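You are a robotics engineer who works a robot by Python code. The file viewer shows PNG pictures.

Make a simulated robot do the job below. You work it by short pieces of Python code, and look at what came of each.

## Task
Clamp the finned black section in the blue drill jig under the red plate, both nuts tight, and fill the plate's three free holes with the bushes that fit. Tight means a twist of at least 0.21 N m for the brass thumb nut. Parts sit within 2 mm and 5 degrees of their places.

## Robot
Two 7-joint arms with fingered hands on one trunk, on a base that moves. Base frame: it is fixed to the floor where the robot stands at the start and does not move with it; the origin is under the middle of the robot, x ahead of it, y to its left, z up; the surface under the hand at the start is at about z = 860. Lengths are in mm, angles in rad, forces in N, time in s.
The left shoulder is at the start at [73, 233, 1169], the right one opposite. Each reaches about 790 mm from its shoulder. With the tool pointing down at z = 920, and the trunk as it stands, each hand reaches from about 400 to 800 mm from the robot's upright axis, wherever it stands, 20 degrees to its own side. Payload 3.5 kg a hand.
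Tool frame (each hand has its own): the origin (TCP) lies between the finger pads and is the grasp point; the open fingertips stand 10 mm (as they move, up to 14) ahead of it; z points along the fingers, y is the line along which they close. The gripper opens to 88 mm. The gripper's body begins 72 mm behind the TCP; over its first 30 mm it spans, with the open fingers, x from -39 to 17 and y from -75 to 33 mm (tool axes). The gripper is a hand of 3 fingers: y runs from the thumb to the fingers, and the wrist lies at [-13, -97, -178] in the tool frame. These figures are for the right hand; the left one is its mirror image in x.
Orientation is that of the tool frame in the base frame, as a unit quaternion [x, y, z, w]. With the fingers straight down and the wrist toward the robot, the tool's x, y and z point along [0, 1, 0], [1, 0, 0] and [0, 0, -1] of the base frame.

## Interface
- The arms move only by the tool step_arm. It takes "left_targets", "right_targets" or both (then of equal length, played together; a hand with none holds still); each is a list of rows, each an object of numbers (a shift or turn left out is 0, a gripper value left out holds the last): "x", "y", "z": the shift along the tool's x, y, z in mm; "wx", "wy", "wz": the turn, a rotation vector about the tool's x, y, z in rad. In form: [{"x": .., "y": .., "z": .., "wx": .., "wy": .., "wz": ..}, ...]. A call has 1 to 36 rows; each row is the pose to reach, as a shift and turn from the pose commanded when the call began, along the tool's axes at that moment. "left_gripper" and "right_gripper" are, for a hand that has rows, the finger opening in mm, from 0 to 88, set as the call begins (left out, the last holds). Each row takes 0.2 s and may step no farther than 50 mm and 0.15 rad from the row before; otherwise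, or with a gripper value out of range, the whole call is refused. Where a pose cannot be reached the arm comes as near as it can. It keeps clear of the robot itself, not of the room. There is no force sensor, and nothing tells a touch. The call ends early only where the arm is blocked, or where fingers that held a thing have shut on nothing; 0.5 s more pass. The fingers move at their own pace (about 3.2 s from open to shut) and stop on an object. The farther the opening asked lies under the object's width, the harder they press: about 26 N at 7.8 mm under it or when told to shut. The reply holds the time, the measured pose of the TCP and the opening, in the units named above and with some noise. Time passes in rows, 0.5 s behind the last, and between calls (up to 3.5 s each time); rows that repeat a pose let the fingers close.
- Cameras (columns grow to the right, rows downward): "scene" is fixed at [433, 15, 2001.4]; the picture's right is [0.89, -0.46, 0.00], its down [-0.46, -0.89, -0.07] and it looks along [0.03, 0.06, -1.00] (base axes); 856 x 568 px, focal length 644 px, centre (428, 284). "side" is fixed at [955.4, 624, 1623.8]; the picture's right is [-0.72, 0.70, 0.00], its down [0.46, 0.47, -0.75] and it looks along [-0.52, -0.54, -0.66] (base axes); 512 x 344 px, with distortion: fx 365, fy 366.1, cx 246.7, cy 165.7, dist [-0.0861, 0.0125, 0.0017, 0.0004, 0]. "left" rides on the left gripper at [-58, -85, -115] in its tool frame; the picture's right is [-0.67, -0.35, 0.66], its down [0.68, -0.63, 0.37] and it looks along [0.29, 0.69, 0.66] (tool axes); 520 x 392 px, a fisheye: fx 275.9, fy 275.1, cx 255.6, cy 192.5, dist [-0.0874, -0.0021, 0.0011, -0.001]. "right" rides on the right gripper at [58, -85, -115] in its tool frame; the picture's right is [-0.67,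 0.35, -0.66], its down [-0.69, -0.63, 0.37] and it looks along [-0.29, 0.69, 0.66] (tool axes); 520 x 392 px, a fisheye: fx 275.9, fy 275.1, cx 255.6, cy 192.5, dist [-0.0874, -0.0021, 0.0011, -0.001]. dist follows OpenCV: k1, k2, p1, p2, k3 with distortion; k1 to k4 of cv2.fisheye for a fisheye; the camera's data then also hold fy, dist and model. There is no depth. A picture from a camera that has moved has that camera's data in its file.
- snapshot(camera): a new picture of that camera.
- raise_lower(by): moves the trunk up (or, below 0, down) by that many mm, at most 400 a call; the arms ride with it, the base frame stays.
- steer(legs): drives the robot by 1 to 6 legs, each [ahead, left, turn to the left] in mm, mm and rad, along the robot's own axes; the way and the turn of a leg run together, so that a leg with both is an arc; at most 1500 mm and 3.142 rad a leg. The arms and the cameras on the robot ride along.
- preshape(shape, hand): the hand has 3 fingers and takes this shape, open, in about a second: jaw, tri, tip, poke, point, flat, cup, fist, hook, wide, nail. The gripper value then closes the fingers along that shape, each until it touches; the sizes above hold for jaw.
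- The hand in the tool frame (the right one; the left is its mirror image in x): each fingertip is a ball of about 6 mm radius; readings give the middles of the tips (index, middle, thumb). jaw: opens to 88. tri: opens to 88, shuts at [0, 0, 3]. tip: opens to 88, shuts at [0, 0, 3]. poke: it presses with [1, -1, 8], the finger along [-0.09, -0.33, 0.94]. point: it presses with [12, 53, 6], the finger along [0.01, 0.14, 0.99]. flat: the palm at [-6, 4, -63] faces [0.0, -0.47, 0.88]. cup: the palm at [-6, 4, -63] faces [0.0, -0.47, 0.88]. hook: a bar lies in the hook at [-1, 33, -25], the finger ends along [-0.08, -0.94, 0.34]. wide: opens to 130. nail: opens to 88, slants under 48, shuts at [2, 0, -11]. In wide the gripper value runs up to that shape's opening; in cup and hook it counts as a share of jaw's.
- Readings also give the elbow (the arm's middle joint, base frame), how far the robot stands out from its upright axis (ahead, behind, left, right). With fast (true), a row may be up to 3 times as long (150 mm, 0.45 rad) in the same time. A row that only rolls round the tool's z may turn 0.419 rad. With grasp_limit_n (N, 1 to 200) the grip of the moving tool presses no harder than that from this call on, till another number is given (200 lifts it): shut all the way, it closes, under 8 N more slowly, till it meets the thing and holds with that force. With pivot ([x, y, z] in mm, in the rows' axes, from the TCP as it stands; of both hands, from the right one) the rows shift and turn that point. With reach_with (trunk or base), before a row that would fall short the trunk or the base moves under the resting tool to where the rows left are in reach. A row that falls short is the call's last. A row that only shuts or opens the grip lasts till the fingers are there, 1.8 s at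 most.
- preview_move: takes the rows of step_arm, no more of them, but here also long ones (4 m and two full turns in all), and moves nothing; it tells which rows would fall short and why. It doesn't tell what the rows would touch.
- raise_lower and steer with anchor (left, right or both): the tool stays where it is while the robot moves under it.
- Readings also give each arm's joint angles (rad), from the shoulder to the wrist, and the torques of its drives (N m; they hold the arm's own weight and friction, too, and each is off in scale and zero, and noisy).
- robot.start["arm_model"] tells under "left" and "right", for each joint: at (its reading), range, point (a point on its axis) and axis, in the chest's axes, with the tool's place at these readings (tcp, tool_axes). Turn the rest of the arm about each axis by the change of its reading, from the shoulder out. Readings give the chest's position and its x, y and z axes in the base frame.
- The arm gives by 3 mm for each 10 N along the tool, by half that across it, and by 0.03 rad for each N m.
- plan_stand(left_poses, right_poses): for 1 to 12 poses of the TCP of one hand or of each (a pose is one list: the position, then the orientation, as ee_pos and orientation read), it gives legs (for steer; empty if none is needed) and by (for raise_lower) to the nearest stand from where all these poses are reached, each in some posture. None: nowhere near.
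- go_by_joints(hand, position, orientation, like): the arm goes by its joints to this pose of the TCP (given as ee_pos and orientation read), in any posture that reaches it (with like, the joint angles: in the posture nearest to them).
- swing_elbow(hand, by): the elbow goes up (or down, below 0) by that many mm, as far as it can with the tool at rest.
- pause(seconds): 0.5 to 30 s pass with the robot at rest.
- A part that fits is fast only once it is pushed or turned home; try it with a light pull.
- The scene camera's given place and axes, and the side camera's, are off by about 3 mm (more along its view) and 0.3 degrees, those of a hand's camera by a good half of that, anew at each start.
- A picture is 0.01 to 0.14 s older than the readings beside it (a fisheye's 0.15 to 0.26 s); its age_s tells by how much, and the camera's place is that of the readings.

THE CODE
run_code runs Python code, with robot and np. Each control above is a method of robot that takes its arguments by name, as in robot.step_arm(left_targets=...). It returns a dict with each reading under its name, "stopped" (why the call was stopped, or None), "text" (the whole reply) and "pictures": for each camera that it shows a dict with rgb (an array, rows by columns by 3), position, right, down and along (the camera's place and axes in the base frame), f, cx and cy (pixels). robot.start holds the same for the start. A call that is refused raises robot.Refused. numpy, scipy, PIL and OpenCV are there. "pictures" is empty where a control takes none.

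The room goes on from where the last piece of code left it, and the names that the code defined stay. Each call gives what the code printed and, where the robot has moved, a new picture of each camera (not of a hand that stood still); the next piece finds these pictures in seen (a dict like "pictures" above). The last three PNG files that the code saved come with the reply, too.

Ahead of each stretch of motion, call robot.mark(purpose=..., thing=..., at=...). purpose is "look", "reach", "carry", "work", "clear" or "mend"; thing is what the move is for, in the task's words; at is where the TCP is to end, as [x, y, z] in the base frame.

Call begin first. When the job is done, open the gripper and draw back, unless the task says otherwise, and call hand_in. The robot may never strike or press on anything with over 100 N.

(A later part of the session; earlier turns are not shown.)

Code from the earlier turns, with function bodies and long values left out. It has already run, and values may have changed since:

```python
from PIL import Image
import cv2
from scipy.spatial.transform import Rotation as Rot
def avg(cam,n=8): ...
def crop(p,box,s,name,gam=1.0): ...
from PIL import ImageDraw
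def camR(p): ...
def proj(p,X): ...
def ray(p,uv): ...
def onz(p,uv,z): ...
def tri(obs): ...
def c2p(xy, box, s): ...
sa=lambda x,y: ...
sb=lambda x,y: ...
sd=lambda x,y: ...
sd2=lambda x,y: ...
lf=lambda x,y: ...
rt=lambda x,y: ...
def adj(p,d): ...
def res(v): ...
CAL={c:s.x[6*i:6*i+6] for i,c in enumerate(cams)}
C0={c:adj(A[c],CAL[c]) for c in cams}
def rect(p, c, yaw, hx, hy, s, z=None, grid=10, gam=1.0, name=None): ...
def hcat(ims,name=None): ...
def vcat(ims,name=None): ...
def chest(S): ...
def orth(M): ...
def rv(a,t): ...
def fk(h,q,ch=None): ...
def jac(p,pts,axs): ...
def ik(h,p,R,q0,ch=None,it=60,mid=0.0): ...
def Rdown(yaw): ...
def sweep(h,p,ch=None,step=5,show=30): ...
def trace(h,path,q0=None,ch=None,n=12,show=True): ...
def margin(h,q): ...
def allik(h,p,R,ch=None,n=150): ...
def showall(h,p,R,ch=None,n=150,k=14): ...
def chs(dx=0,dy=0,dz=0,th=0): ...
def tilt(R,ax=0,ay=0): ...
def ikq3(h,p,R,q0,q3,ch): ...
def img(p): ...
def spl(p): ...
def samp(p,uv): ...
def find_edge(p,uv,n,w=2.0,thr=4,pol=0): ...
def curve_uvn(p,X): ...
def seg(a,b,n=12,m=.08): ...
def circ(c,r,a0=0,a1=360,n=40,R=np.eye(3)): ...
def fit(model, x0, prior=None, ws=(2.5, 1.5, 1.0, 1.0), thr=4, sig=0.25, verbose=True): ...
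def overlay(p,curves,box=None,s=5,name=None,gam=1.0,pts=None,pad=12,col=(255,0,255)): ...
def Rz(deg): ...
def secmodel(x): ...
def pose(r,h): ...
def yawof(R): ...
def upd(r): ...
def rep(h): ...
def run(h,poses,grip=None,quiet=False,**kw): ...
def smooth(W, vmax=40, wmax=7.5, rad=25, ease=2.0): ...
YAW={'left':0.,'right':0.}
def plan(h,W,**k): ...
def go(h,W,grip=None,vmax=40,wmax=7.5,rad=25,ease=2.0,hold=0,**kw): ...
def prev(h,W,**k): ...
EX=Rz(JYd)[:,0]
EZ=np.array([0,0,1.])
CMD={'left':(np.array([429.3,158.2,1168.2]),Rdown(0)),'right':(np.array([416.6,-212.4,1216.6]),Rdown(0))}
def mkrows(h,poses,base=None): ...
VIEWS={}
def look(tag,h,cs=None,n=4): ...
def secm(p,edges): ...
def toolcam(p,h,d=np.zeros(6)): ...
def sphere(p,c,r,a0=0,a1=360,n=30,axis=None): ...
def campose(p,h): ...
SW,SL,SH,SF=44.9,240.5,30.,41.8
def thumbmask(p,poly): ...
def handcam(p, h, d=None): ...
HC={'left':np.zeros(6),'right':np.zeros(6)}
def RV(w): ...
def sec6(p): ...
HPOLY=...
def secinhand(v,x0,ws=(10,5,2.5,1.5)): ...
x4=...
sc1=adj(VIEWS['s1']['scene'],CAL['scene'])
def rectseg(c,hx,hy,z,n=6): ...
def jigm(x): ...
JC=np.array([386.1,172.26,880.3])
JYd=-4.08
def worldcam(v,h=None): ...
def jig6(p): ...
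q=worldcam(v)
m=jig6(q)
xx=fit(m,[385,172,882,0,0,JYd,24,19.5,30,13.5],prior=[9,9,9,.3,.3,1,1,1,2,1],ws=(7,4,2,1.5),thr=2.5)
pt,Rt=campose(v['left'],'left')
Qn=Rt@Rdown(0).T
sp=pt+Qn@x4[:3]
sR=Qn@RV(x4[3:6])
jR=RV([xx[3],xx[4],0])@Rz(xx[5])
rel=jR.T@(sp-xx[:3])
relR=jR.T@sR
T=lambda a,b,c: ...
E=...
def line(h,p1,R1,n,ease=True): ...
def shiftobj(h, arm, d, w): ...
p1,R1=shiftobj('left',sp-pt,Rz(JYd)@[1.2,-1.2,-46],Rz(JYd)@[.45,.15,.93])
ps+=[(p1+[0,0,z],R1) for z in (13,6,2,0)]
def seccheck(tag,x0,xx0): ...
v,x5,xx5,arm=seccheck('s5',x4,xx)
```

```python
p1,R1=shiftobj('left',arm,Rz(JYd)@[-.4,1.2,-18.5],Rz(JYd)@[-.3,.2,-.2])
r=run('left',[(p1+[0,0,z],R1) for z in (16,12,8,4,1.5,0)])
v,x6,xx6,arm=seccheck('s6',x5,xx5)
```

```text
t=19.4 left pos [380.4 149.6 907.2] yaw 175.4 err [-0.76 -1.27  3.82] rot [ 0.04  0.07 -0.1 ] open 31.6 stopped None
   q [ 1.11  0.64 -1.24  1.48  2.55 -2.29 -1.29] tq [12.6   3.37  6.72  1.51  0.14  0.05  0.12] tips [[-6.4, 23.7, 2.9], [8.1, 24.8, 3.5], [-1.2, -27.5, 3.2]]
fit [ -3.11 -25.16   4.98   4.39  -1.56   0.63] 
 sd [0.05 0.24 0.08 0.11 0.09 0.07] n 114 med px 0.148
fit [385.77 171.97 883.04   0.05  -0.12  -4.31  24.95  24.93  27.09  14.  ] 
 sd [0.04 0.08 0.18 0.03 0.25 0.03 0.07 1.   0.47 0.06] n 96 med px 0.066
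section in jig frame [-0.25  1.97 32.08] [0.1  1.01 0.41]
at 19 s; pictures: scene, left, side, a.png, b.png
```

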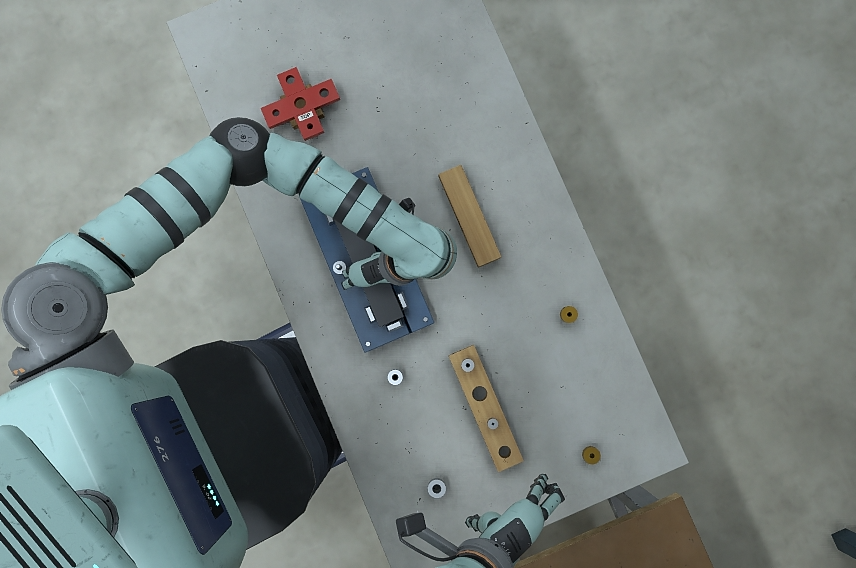

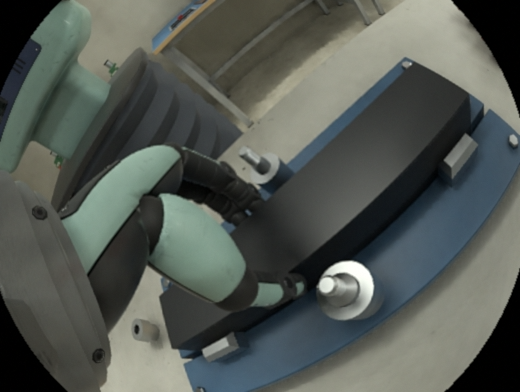

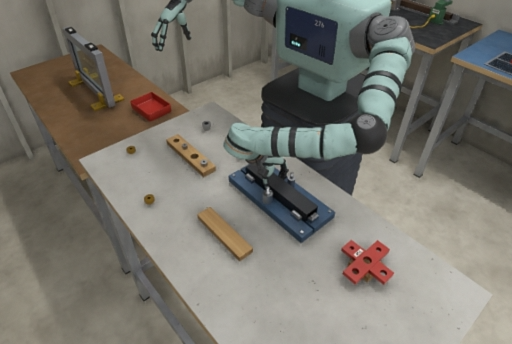

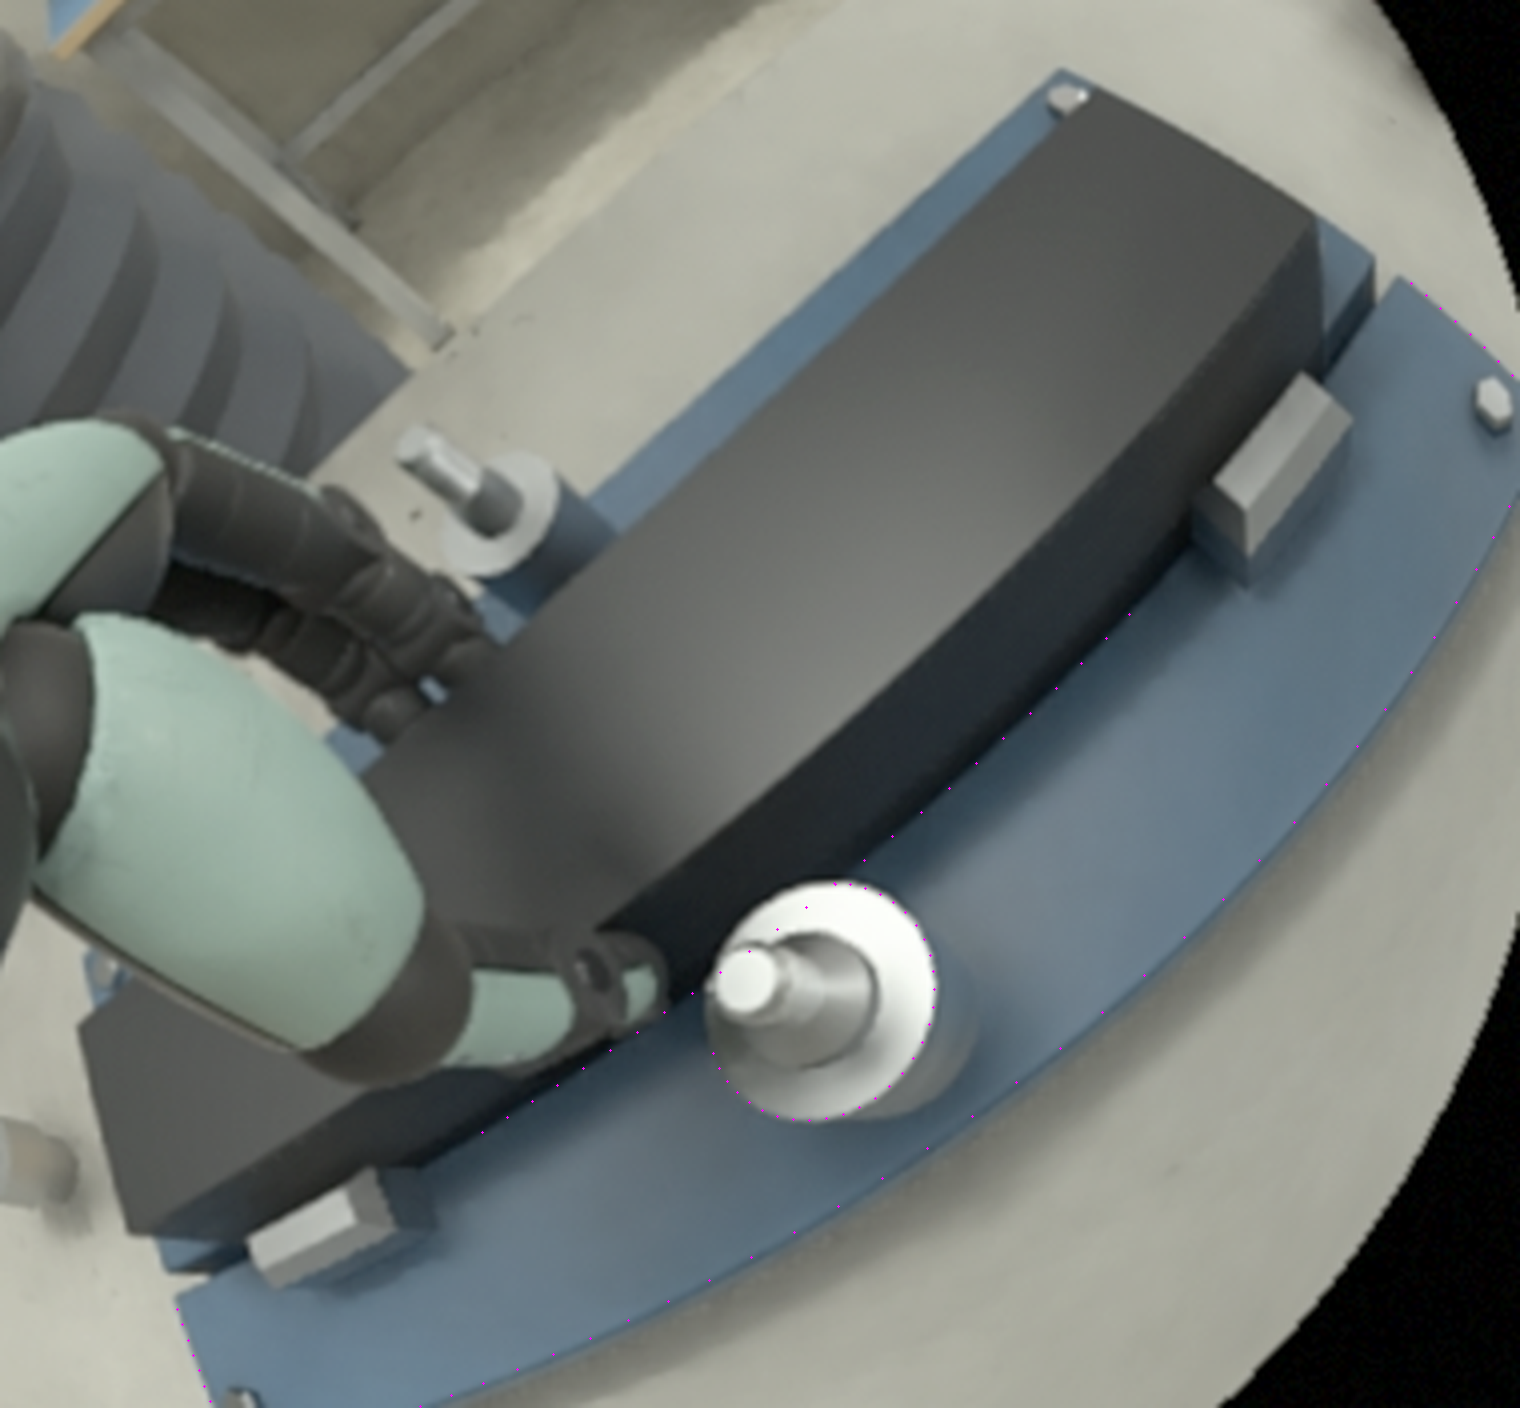

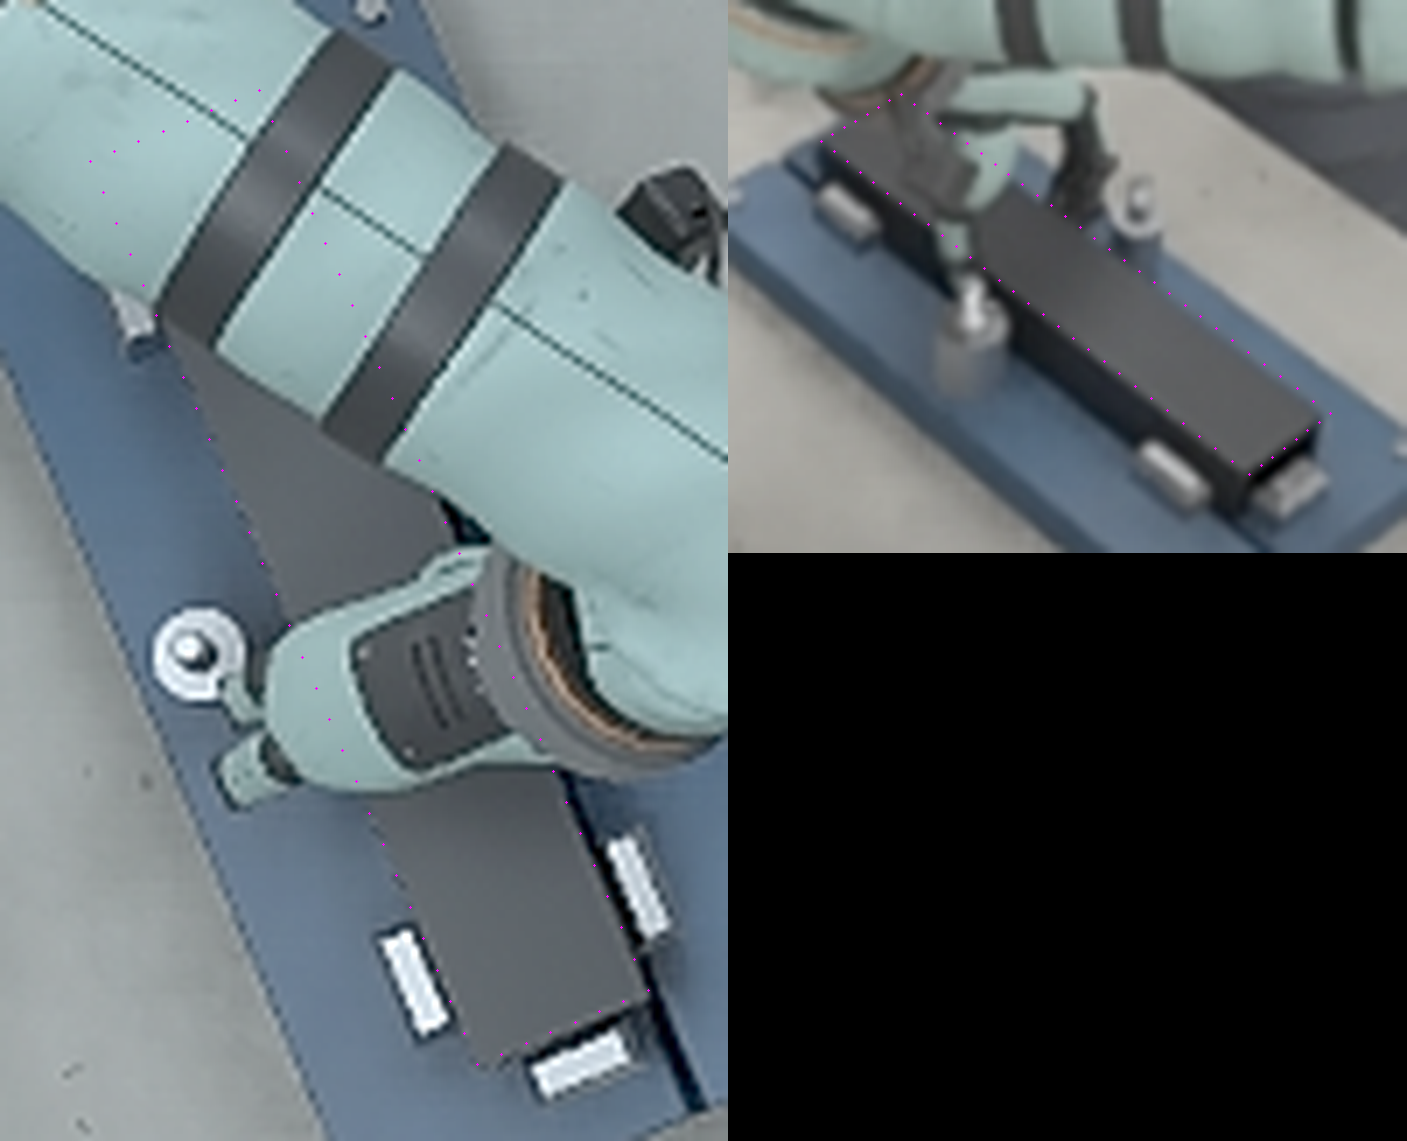

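```python
def cross_pts(a,b,w): return [(a,-w),(a,w),(w,w),(w,b),(-w,b),(-w,w),(-a,w),(-a,-w),(-w,-w),(-w,-b),(w,-b),(w,-w)]
HOL={'C':(0,0),'L':(0,1),'R':(0,-1),'F':(1,0),'N':(-1,0)}
def plate_curves(p,c,R,g,tops=True):
    a,b,w,t,hx,hy=g[:6]; rr=g[6:11]; V=cross_pts(a,b,w); cam=R.T@(p['position']-c); L=[]
    for i in range(12):
        u,v_=np.array(V[i]),np.array(V[(i+1)%12]); d=v_-u; nrm=np.array([d[1],-d[0]])/np.linalg.norm(d)
        vis=nrm@(cam[:2]-u)>0
        top=seg(np.r_[u,0],np.r_[v_,0],8,.15); bot=seg(np.r_[u,-t],np.r_[v_,-t],6,.3)
        if vis:
            n_=curve_uvn(p,top@R.T+c)[1][4]; sep=abs((proj(p,top.mean(0)@R.T+c)-proj(p,bot.mean(0)@R.T+c))@n_)
            if sep>3.5: L+=[top,bot]
            elif sep>2: L+=[top]
        else: L.append(top)
    for k,r_ in zip(HOL,rr): L.append(circ((HOL[k][0]*hx,HOL[k][1]*hy,0),r_,n=24))
    return [(p,X@R.T+c) for X in L]
def plm(x): return sum([plate_curves(C0[c],x[:3],Rz(x[3]),x[4:]) for c in ['scene','side','left']],[])
xp=fit(plm,[407.75,472.1,890.3,-4.05,68,63,19,10,46,46,10.2,8,5.6,8.2,6.5],prior=[5]*4+[2]*11,ws=(1.5,1,1))
PG=xp[4:].copy()
for yy in (JYd-45,JYd+45):
    print(yy); W=[(CMD['left'][0]+[0,0,70],JYd-180),((408,472,960),yy),((408,472,891),yy),((408,472,980),yy),((386,172,980),yy),((386,172,921),yy)]
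    trace('left',[(CMD['left'][0],JYd-180)]+W,n=30); prev('left',W)
```

```text
fit [407.6  471.87 889.86  -4.03  67.97  62.78  18.87  10.    45.95  45.95  10.08   7.7    4.91   8.05   6.14] 
 sd [0.04 0.05 0.08 0.05 0.1  0.11 0.06 2.   0.09 0.09 0.08 0.09 0.09 0.08 0.09] n 520 med px 0.089
-49.08
[381.16 150.87 973.38] -184.08 [ 1.39  0.78 -1.47  1.57  2.73 -2.06 -1.5 ] elbow [ 319.89  358.81 1229.54] err 0.0
(408, 472, 960) -49.08 [ 0.19  1.49 -0.38  1.53  2.37 -1.09 -0.78] elbow [  76.63  536.53 1210.23] err 0.0
(408, 472, 891) -49.08 [ 0.11  1.06 -0.02  1.41  2.02 -1.39 -0.68] elbow [  73.01  500.48 1095.17] err 0.0
(408, 472, 980) -49.08 [ 0.12  1.11  0.16  1.54  2.1  -1.64 -0.43] elbow [  73.4   510.42 1114.67] err 0.0
(386, 172, 980) -49.08 [ 0.4   0.88 -0.4   2.23  1.47 -1.55  0.52] elbow [ 149.47  455.32 1065.83] err 0.0
(386, 172, 921) -49.08 [ 0.31  0.83 -0.47  2.14  1.31 -1.4   0.38] elbow [ 126.78  446.7  1043.47] err 0.0
33 rows: every row is in reach
40.92
[381.16 150.87 973.38] -184.08 [ 1.39  0.78 -1.47  1.57  2.73 -2.06 -1.5 ] elbow [ 319.89  358.81 1229.54] err 0.0
(408, 472, 960) 40.92 [ 0.57  1.66 -0.95  2.04  1.08 -1.23  1.99] elbow [  97.28  533.94 1266.81] err 0.0
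(408, 472, 891) 40.92 [ 0.41  1.48 -0.88  1.92  0.89 -1.21  2.  ] elbow [ 101.58  531.58 1207.14] err 0.0
(408, 472, 980) 40.92 [ 0.4   1.66 -0.69  2.05  1.16 -1.31  1.94] elbow [  86.08  536.23 1261.95] err 0.0
(386, 172, 980) 40.92 [ 1.71  0.87 -1.91  2.27  1.59 -1.86  2.97] elbow [ 315.43  358.89 1315.46] err 57.0
(386, 172, 921) 40.92 [ 0.58  0.62 -0.87  2.16  1.45 -2.83  2.97] elbow [ 201.07  377.88 1031.95] err 60.2
45 rows: every row is in reach
at 19 s; pictures: scene, side
```

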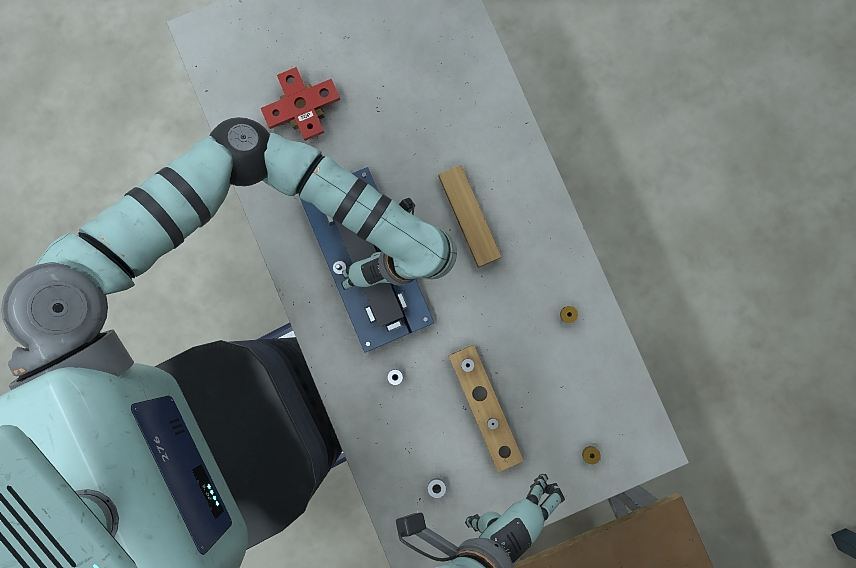

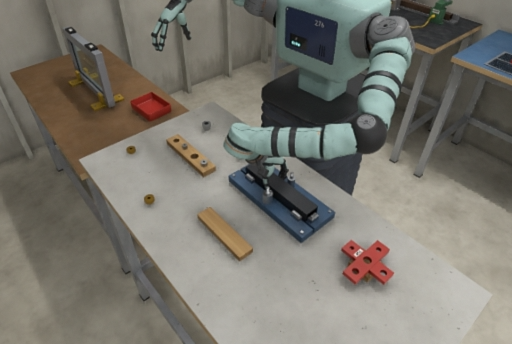

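```python
p0,R0=CMD['left']
robot.mark(purpose='clear',thing='finned black section',at=(p0+[0,0,60]).tolist())
r=run('left',[(p0,R0)],grip=54)
r=run('left',[(p0+[0,0,z],R0) for z in (4,14,32,55)],quiet=True)
PY=JYd-47
G2=np.array([407.6-2.5,471.9+1,891.])+3.3*Rdown(PY)[:,1]-0.8*Rdown(PY)[:,0]
robot.mark(purpose='reach',thing='red plate',at=G2.tolist())
corr=Rot.from_matrix(Rdown(YAW['left']).T@R0).as_rotvec()
ps=plan('left',[(p0+[3,40,85],JYd-165),(G2+[0,-25,75],PY-8),(G2+40*EZ,PY)],rad=30)
ps=[(p,R@Rot.from_rotvec(corr*max(0,1-(i+1)/10)).as_matrix()) for i,(p,R) in enumerate(ps)]
r=run('left',ps,grip=80); YAW['left']=PY
v=look('p1','left')
crop(v['left'],(130,130,520,392),4,'a.png',.8)
rect(adj(v['scene'],CAL['scene']),JC,np.radians(JYd),75,160,4,z=910,name='b.png')
```

```text
t=20.9 left pos [378.9 150.6 905.9] yaw 175.4 err [-2.26 -0.27  2.52] rot [ 0.28 -0.02 -0.1 ] open 55.9 stopped None
   q [ 1.11  0.64 -1.24  1.48  2.55 -2.29 -1.29] tq [13.46  3.73  7.12  1.91  0.31  0.07  0.08] tips [[-4.3, 33.2, 4.2], [8.8, 32.4, 2.6], [0.7, -34.1, 3.4]]
t=27.2 left pos [403.6 469.7 931.7] yaw -51.1 err [-2.95 -0.13  0.7 ] rot [-0.04  0.11 -0.02] open 80.2 stopped None
   q [ 0.41  1.58 -0.8   1.53  2.55 -0.9  -1.02] tq [ 7.41 11.72  7.35 -0.01  0.36  0.17  0.09] tips [[-5.1, 44.3, 3.4], [9.3, 46.3, 2.8], [0.0, -46.8, 2.5]]
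at 27 s; pictures: scene, left, side, a.png, b.png
```

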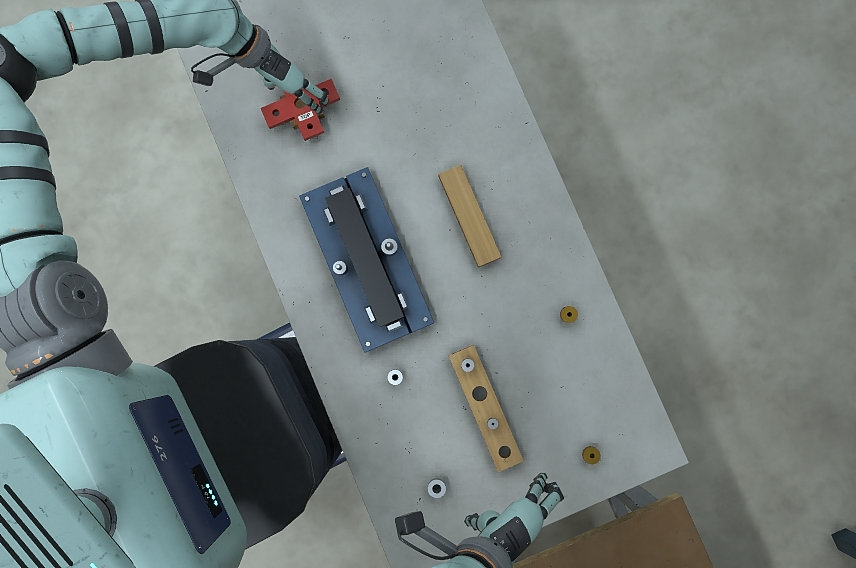

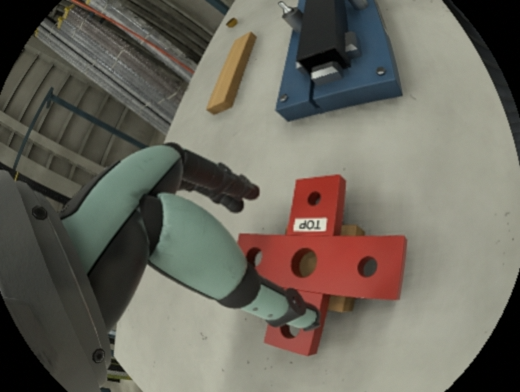

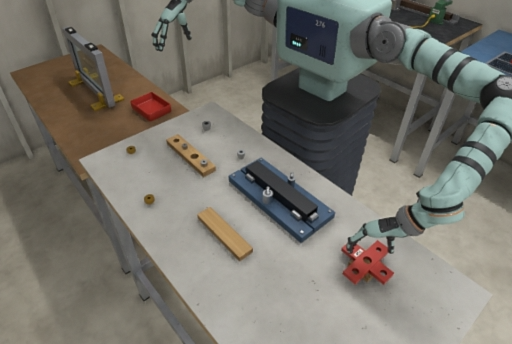

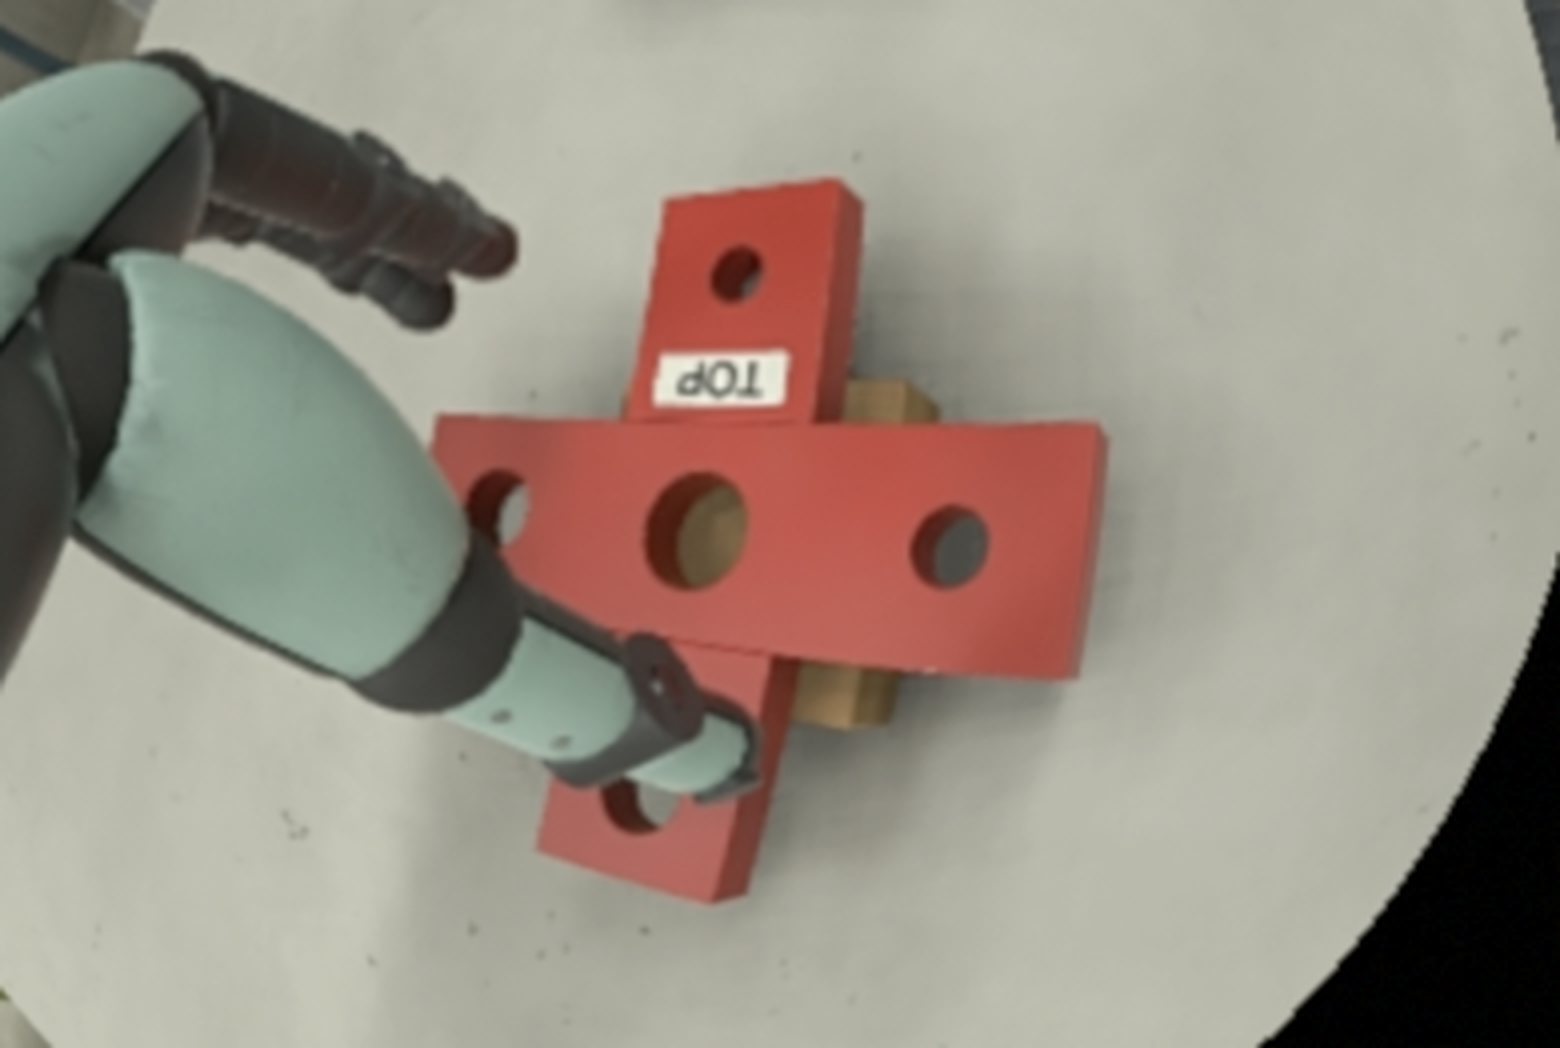

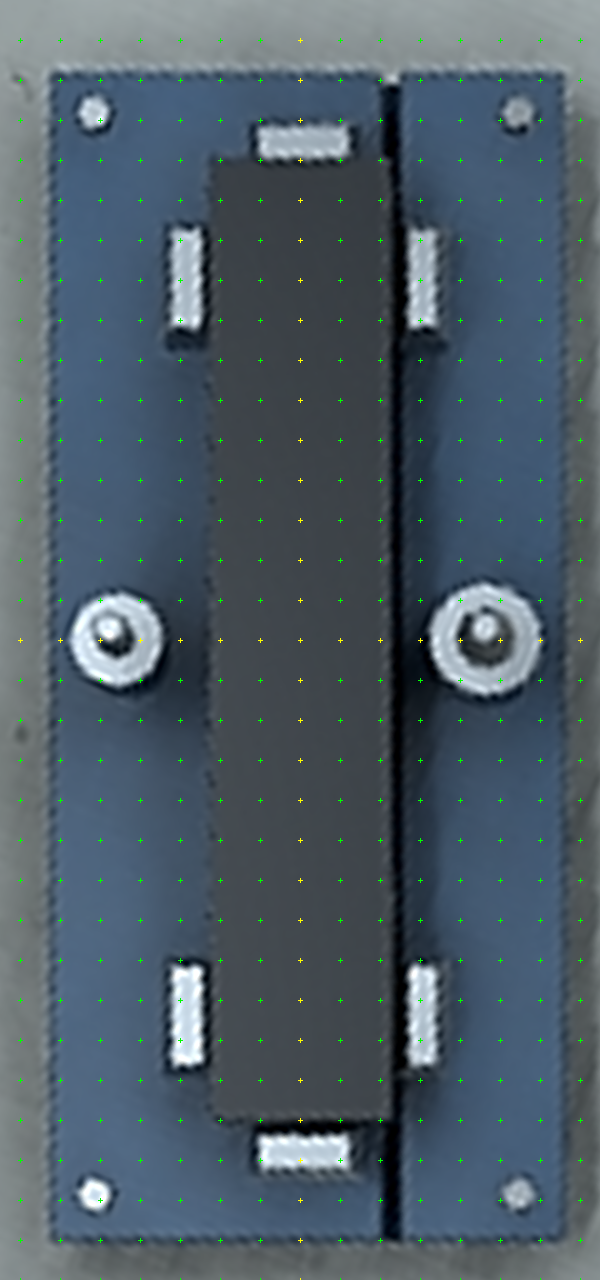

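```python
HC['left']=np.array([-.8,1.5,.8,0,0,0])
HP2=[(0,150),(150,135),(215,152),(266,190),(243,220),(236,236),(256,268),(262,275),(300,285),(324,312),(322,332),(265,331),(215,310),(150,280),(110,392),(0,392)]
q=worldcam(v); thumbmask(q,HP2)
def pm(q): return lambda x: plate_curves2(q,x[:3],RV([x[3],x[4],0])@Rz(x[5]),x[6:])
def plate_curves2(p,c,R,g):
    a,b,w,t,hx,hy=g[:6]; rr=g[6:11]; V=cross_pts(a,b,w); L=[]
    for i in range(12):
        u,v_=np.array(V[i]),np.array(V[(i+1)%12]); L.append(seg(np.r_[u,0],np.r_[v_,0],8,.15))
        if i in (4,8): L.append(seg(np.r_[u,-t],np.r_[v_,-t],8,.25))
    for k,r_ in zip(HOL,rr): L.append(circ((HOL[k][0]*hx,HOL[k][1]*hy,0),r_,n=24))
    return [(p,X@R.T+c) for X in L]
x=fit(pm(q),np.r_[405,471.5,892,0,0,JYd,PG],prior=[9,9,9,.3,.3,2,.15,.15,.15,2,.05,.05,1,1,1,1,1],ws=(6,3,2,1.5,1.2),thr=3)
xp1=x
overlay(q,[X for p,X in pm(q)(x)],s=6,name='a.png',gam=.8)
pt,Rt=campose(v['left'],'left'); print(pt-CMD['left'][0], x[:3]-pt)
```

```text
fit [404.68 471.5  893.91  -0.05   0.15  -4.11  69.95  62.69  18.89  11.31  45.95  45.95  10.33   7.92   5.25   8.31   6.41] 
 sd [0.12 0.05 0.2  0.08 0.14 0.04 0.1  0.09 0.04 0.16 0.05 0.05 0.04 0.11 0.05 0.08 0.04] n 194 med px 0.091
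[-2.25 -0.92  2.8 ] [  0.37   2.59 -39.9 ]
at 27 s; pictures: a.png
```

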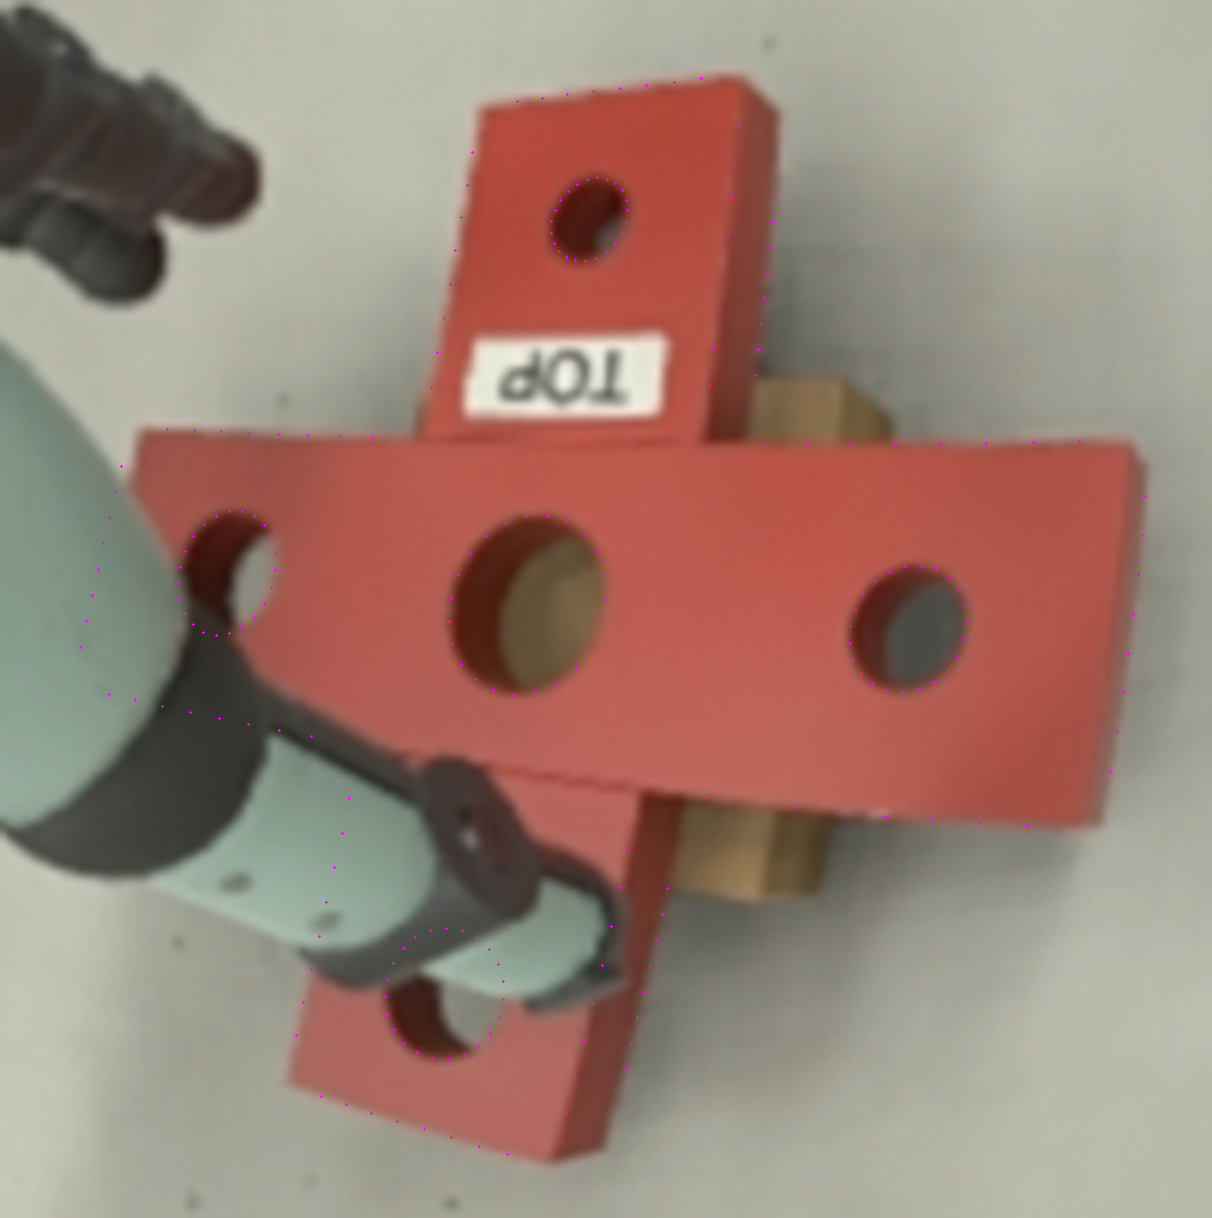

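```python
PG=np.array([68,62.75,18.9,11.6,46,46,10.33,7.9,5.25,8.3,6.4])
G2=CMD['left'][0]+[1.8,-.5,-41.7]
robot.mark(purpose='reach',thing='red plate',at=G2.tolist())
r=go('left',[(G2,PY)],vmax=22)
r=run('left',[CMD['left']],grip=0)
def platefit(v,x0,poly,ws=(6,3,2,1.5,1.2),name='a.png'):
    q=worldcam(v); thumbmask(q,poly); pt,Rt=campose(v['left'],'left')
    m=lambda x:[c for i,c in enumerate(pm(q)(np.r_[pt+x[:3],x[3:],PG])) if i!=7]
    x=fit(m,x0,ws=ws,thr=3); overlay(q,[X for p,X in m(x)],s=5,name=name,gam=.8); return x
v=look('p2','left')
HP3=[(0,150),(150,135),(215,152),(266,192),(243,222),(236,236),(256,268),(262,273),(300,280),(318,298),(316,316),(265,326),(215,310),(150,280),(110,392),(0,392)]
xp2=platefit(v,[-1.5,3,1.8,0,0,JYd],HP3)
```

```text
t=28.4 left pos [406.3 468.  890.4] yaw -51.1 err [-2.05 -1.33  1.1 ] rot [-0.08  0.22 -0.02] open 80.2 stopped None
   q [ 0.42  1.48 -0.86  1.44  2.53 -0.86 -1.1 ] tq [ 7.17 12.1   7.13  0.52  0.26  0.23  0.12] tips [[-5.1, 44.3, 3.4], [9.3, 46.3, 2.8], [0.0, -46.8, 2.5]]
t=29.9 left pos [405.9 468.5 890.7] yaw -51.1 err [-2.45 -0.83  1.4 ] rot [-0.08  0.22 -0.02] open 57.8 stopped None
   q [ 0.42  1.49 -0.86  1.44  2.53 -0.87 -1.1 ] tq [ 7.85 11.    6.96  0.6   0.37  0.15  0.14] tips [[-2.7, 36.1, 5.8], [7.3, 35.6, 3.2], [-0.2, -32.4, 2.1]]
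fit [-0.08  1.29  1.95  0.02  0.21 -3.34] 
 sd [0.05 0.03 0.06 0.05 0.11 0.04] n 149 med px 0.101
at 30 s; pictures: scene, left, side, a.png
```

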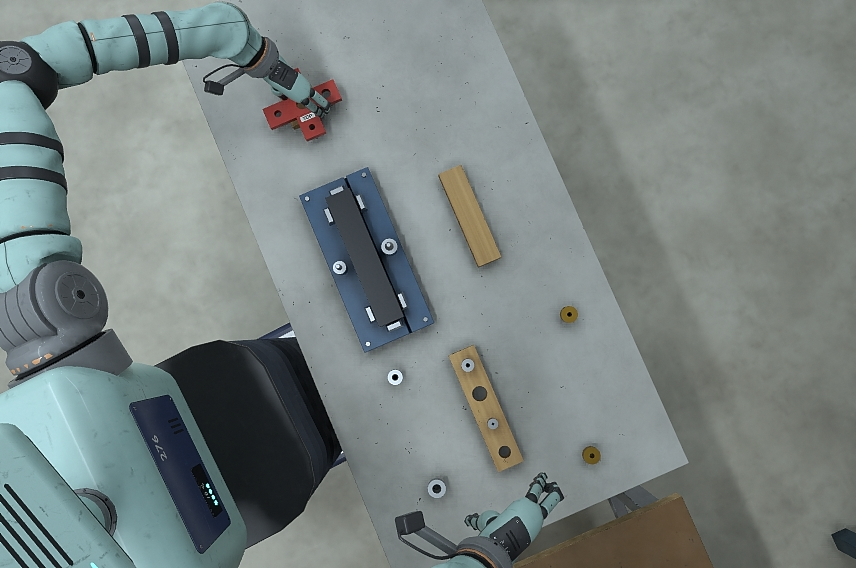

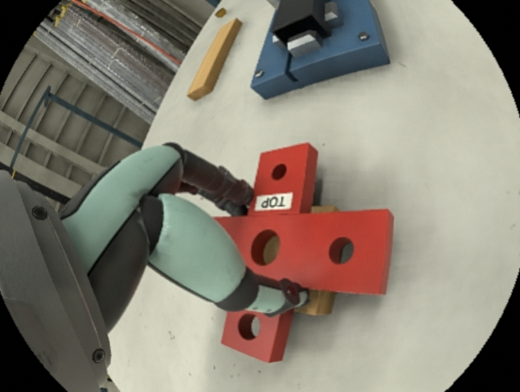

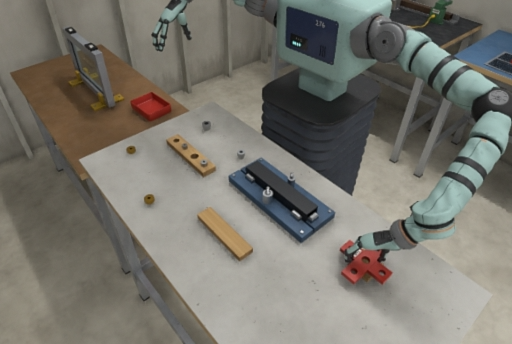

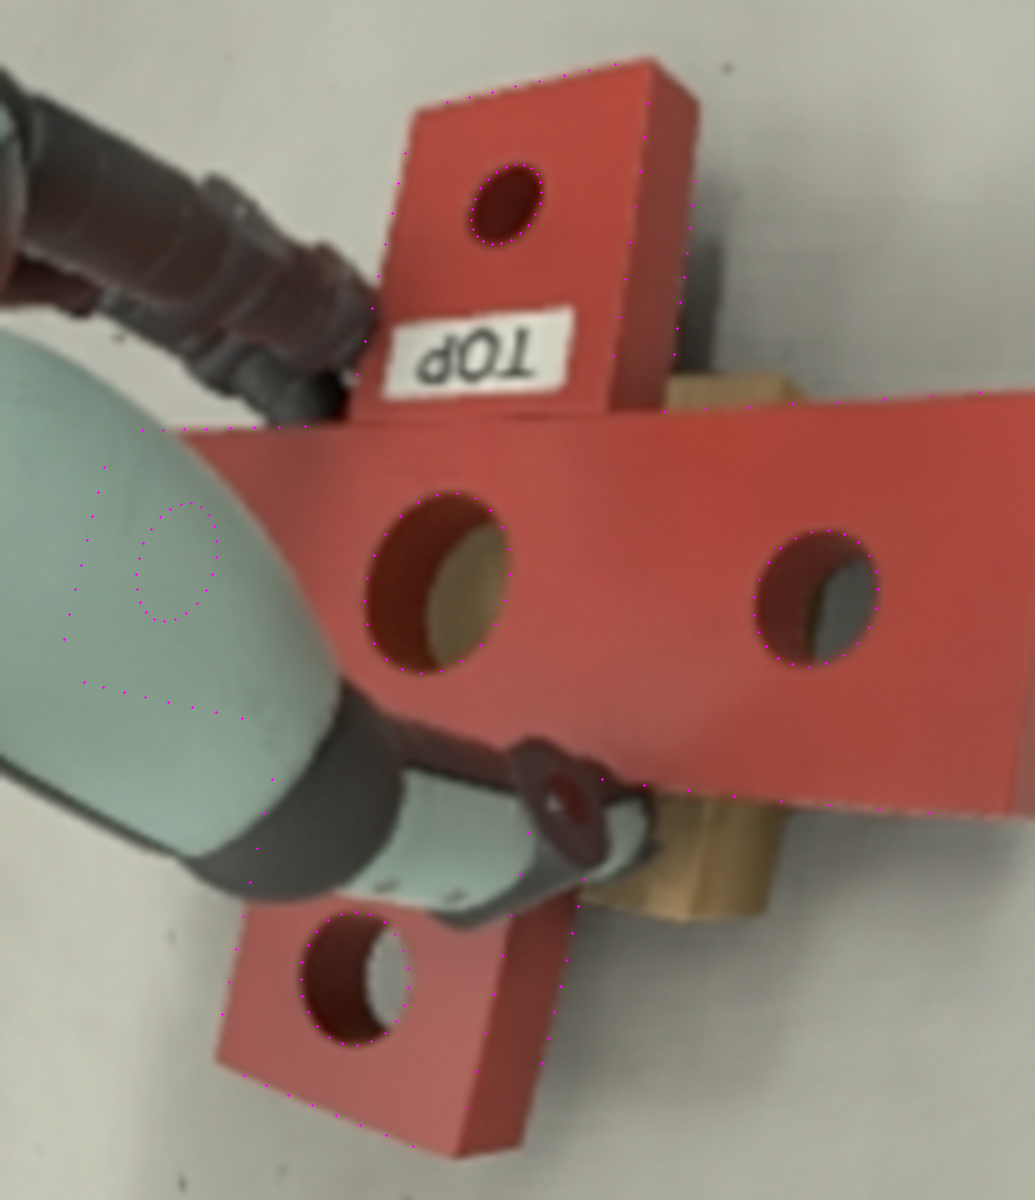

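```python
def sideview(p,c,zr,hw,s=16,gam=.8,grid=5):
    # picture resampled on the upright plane through c that faces the camera
    d=np.array(c)-p['position']; e=np.array([d[1],-d[0],0]); e/=np.linalg.norm(e)
    u=(np.arange(int(2*hw*s))+.5)/s-hw; z=zr[1]-(np.arange(int((zr[1]-zr[0])*s))+.5)/s
    X=np.array(c)+u[None,:,None]*e+z[:,None,None]*EZ; uv=proj(p,X).astype(np.float32)
    o=cv2.remap(img(p).astype(np.float32),uv[...,0],uv[...,1],cv2.INTER_CUBIC); o=255*(np.clip(o,0,255)/255)**gam
    im=Image.fromarray(o.astype(np.uint8)); dr=ImageDraw.Draw(im)
    for zz in np.arange(np.ceil(zr[0]/grid)*grid,zr[1],grid):
        y=(zr[1]-zz)*s; dr.text((2,y-5),str(int(zz)),fill=(255,255,0))
        for uu in np.arange(-int(hw/grid)*grid,hw,grid):
            x=(uu+hw)*s; col=(255,0,255) if uu==0 else (0,255,0); dr.line([x-3,y,x+3,y],fill=col); dr.line([x,y-3,x,y+3],fill=col)
    return im
ims=[]
for tag,xx_ in [('s5',xx5),('s6',xx6)]:
    HC0=HC['left']; HC['left']=np.zeros(6); q=worldcam(VIEWS[tag]); HC['left']=HC0
    jR=RV([xx_[3],xx_[4],0])@Rz(xx_[5]); ims.append(sideview(q,xx_[:3]+jR@[-46,0,0],(10,70),16))
q=worldcam(VIEWS['p1']); off=xp1[:3]-xp[:3]
ims.append(sideview(q,JC+off+46*EX,(10,70),16))
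for sg in (-1,1): ims.append(sideview(C0['side'],JC+sg*46*EX,(10,70),16))
hcat(ims).resize((1920,720)).save('a.png')
hcat([crop(VIEWS['s6']['left'],(228,138,292,200),12,None,.9),crop(VIEWS['s6']['left'],(310,255,385,325),11,None,1.2)],'b.png')
```

```text
at 30 s; pictures: a.png, b.png
```

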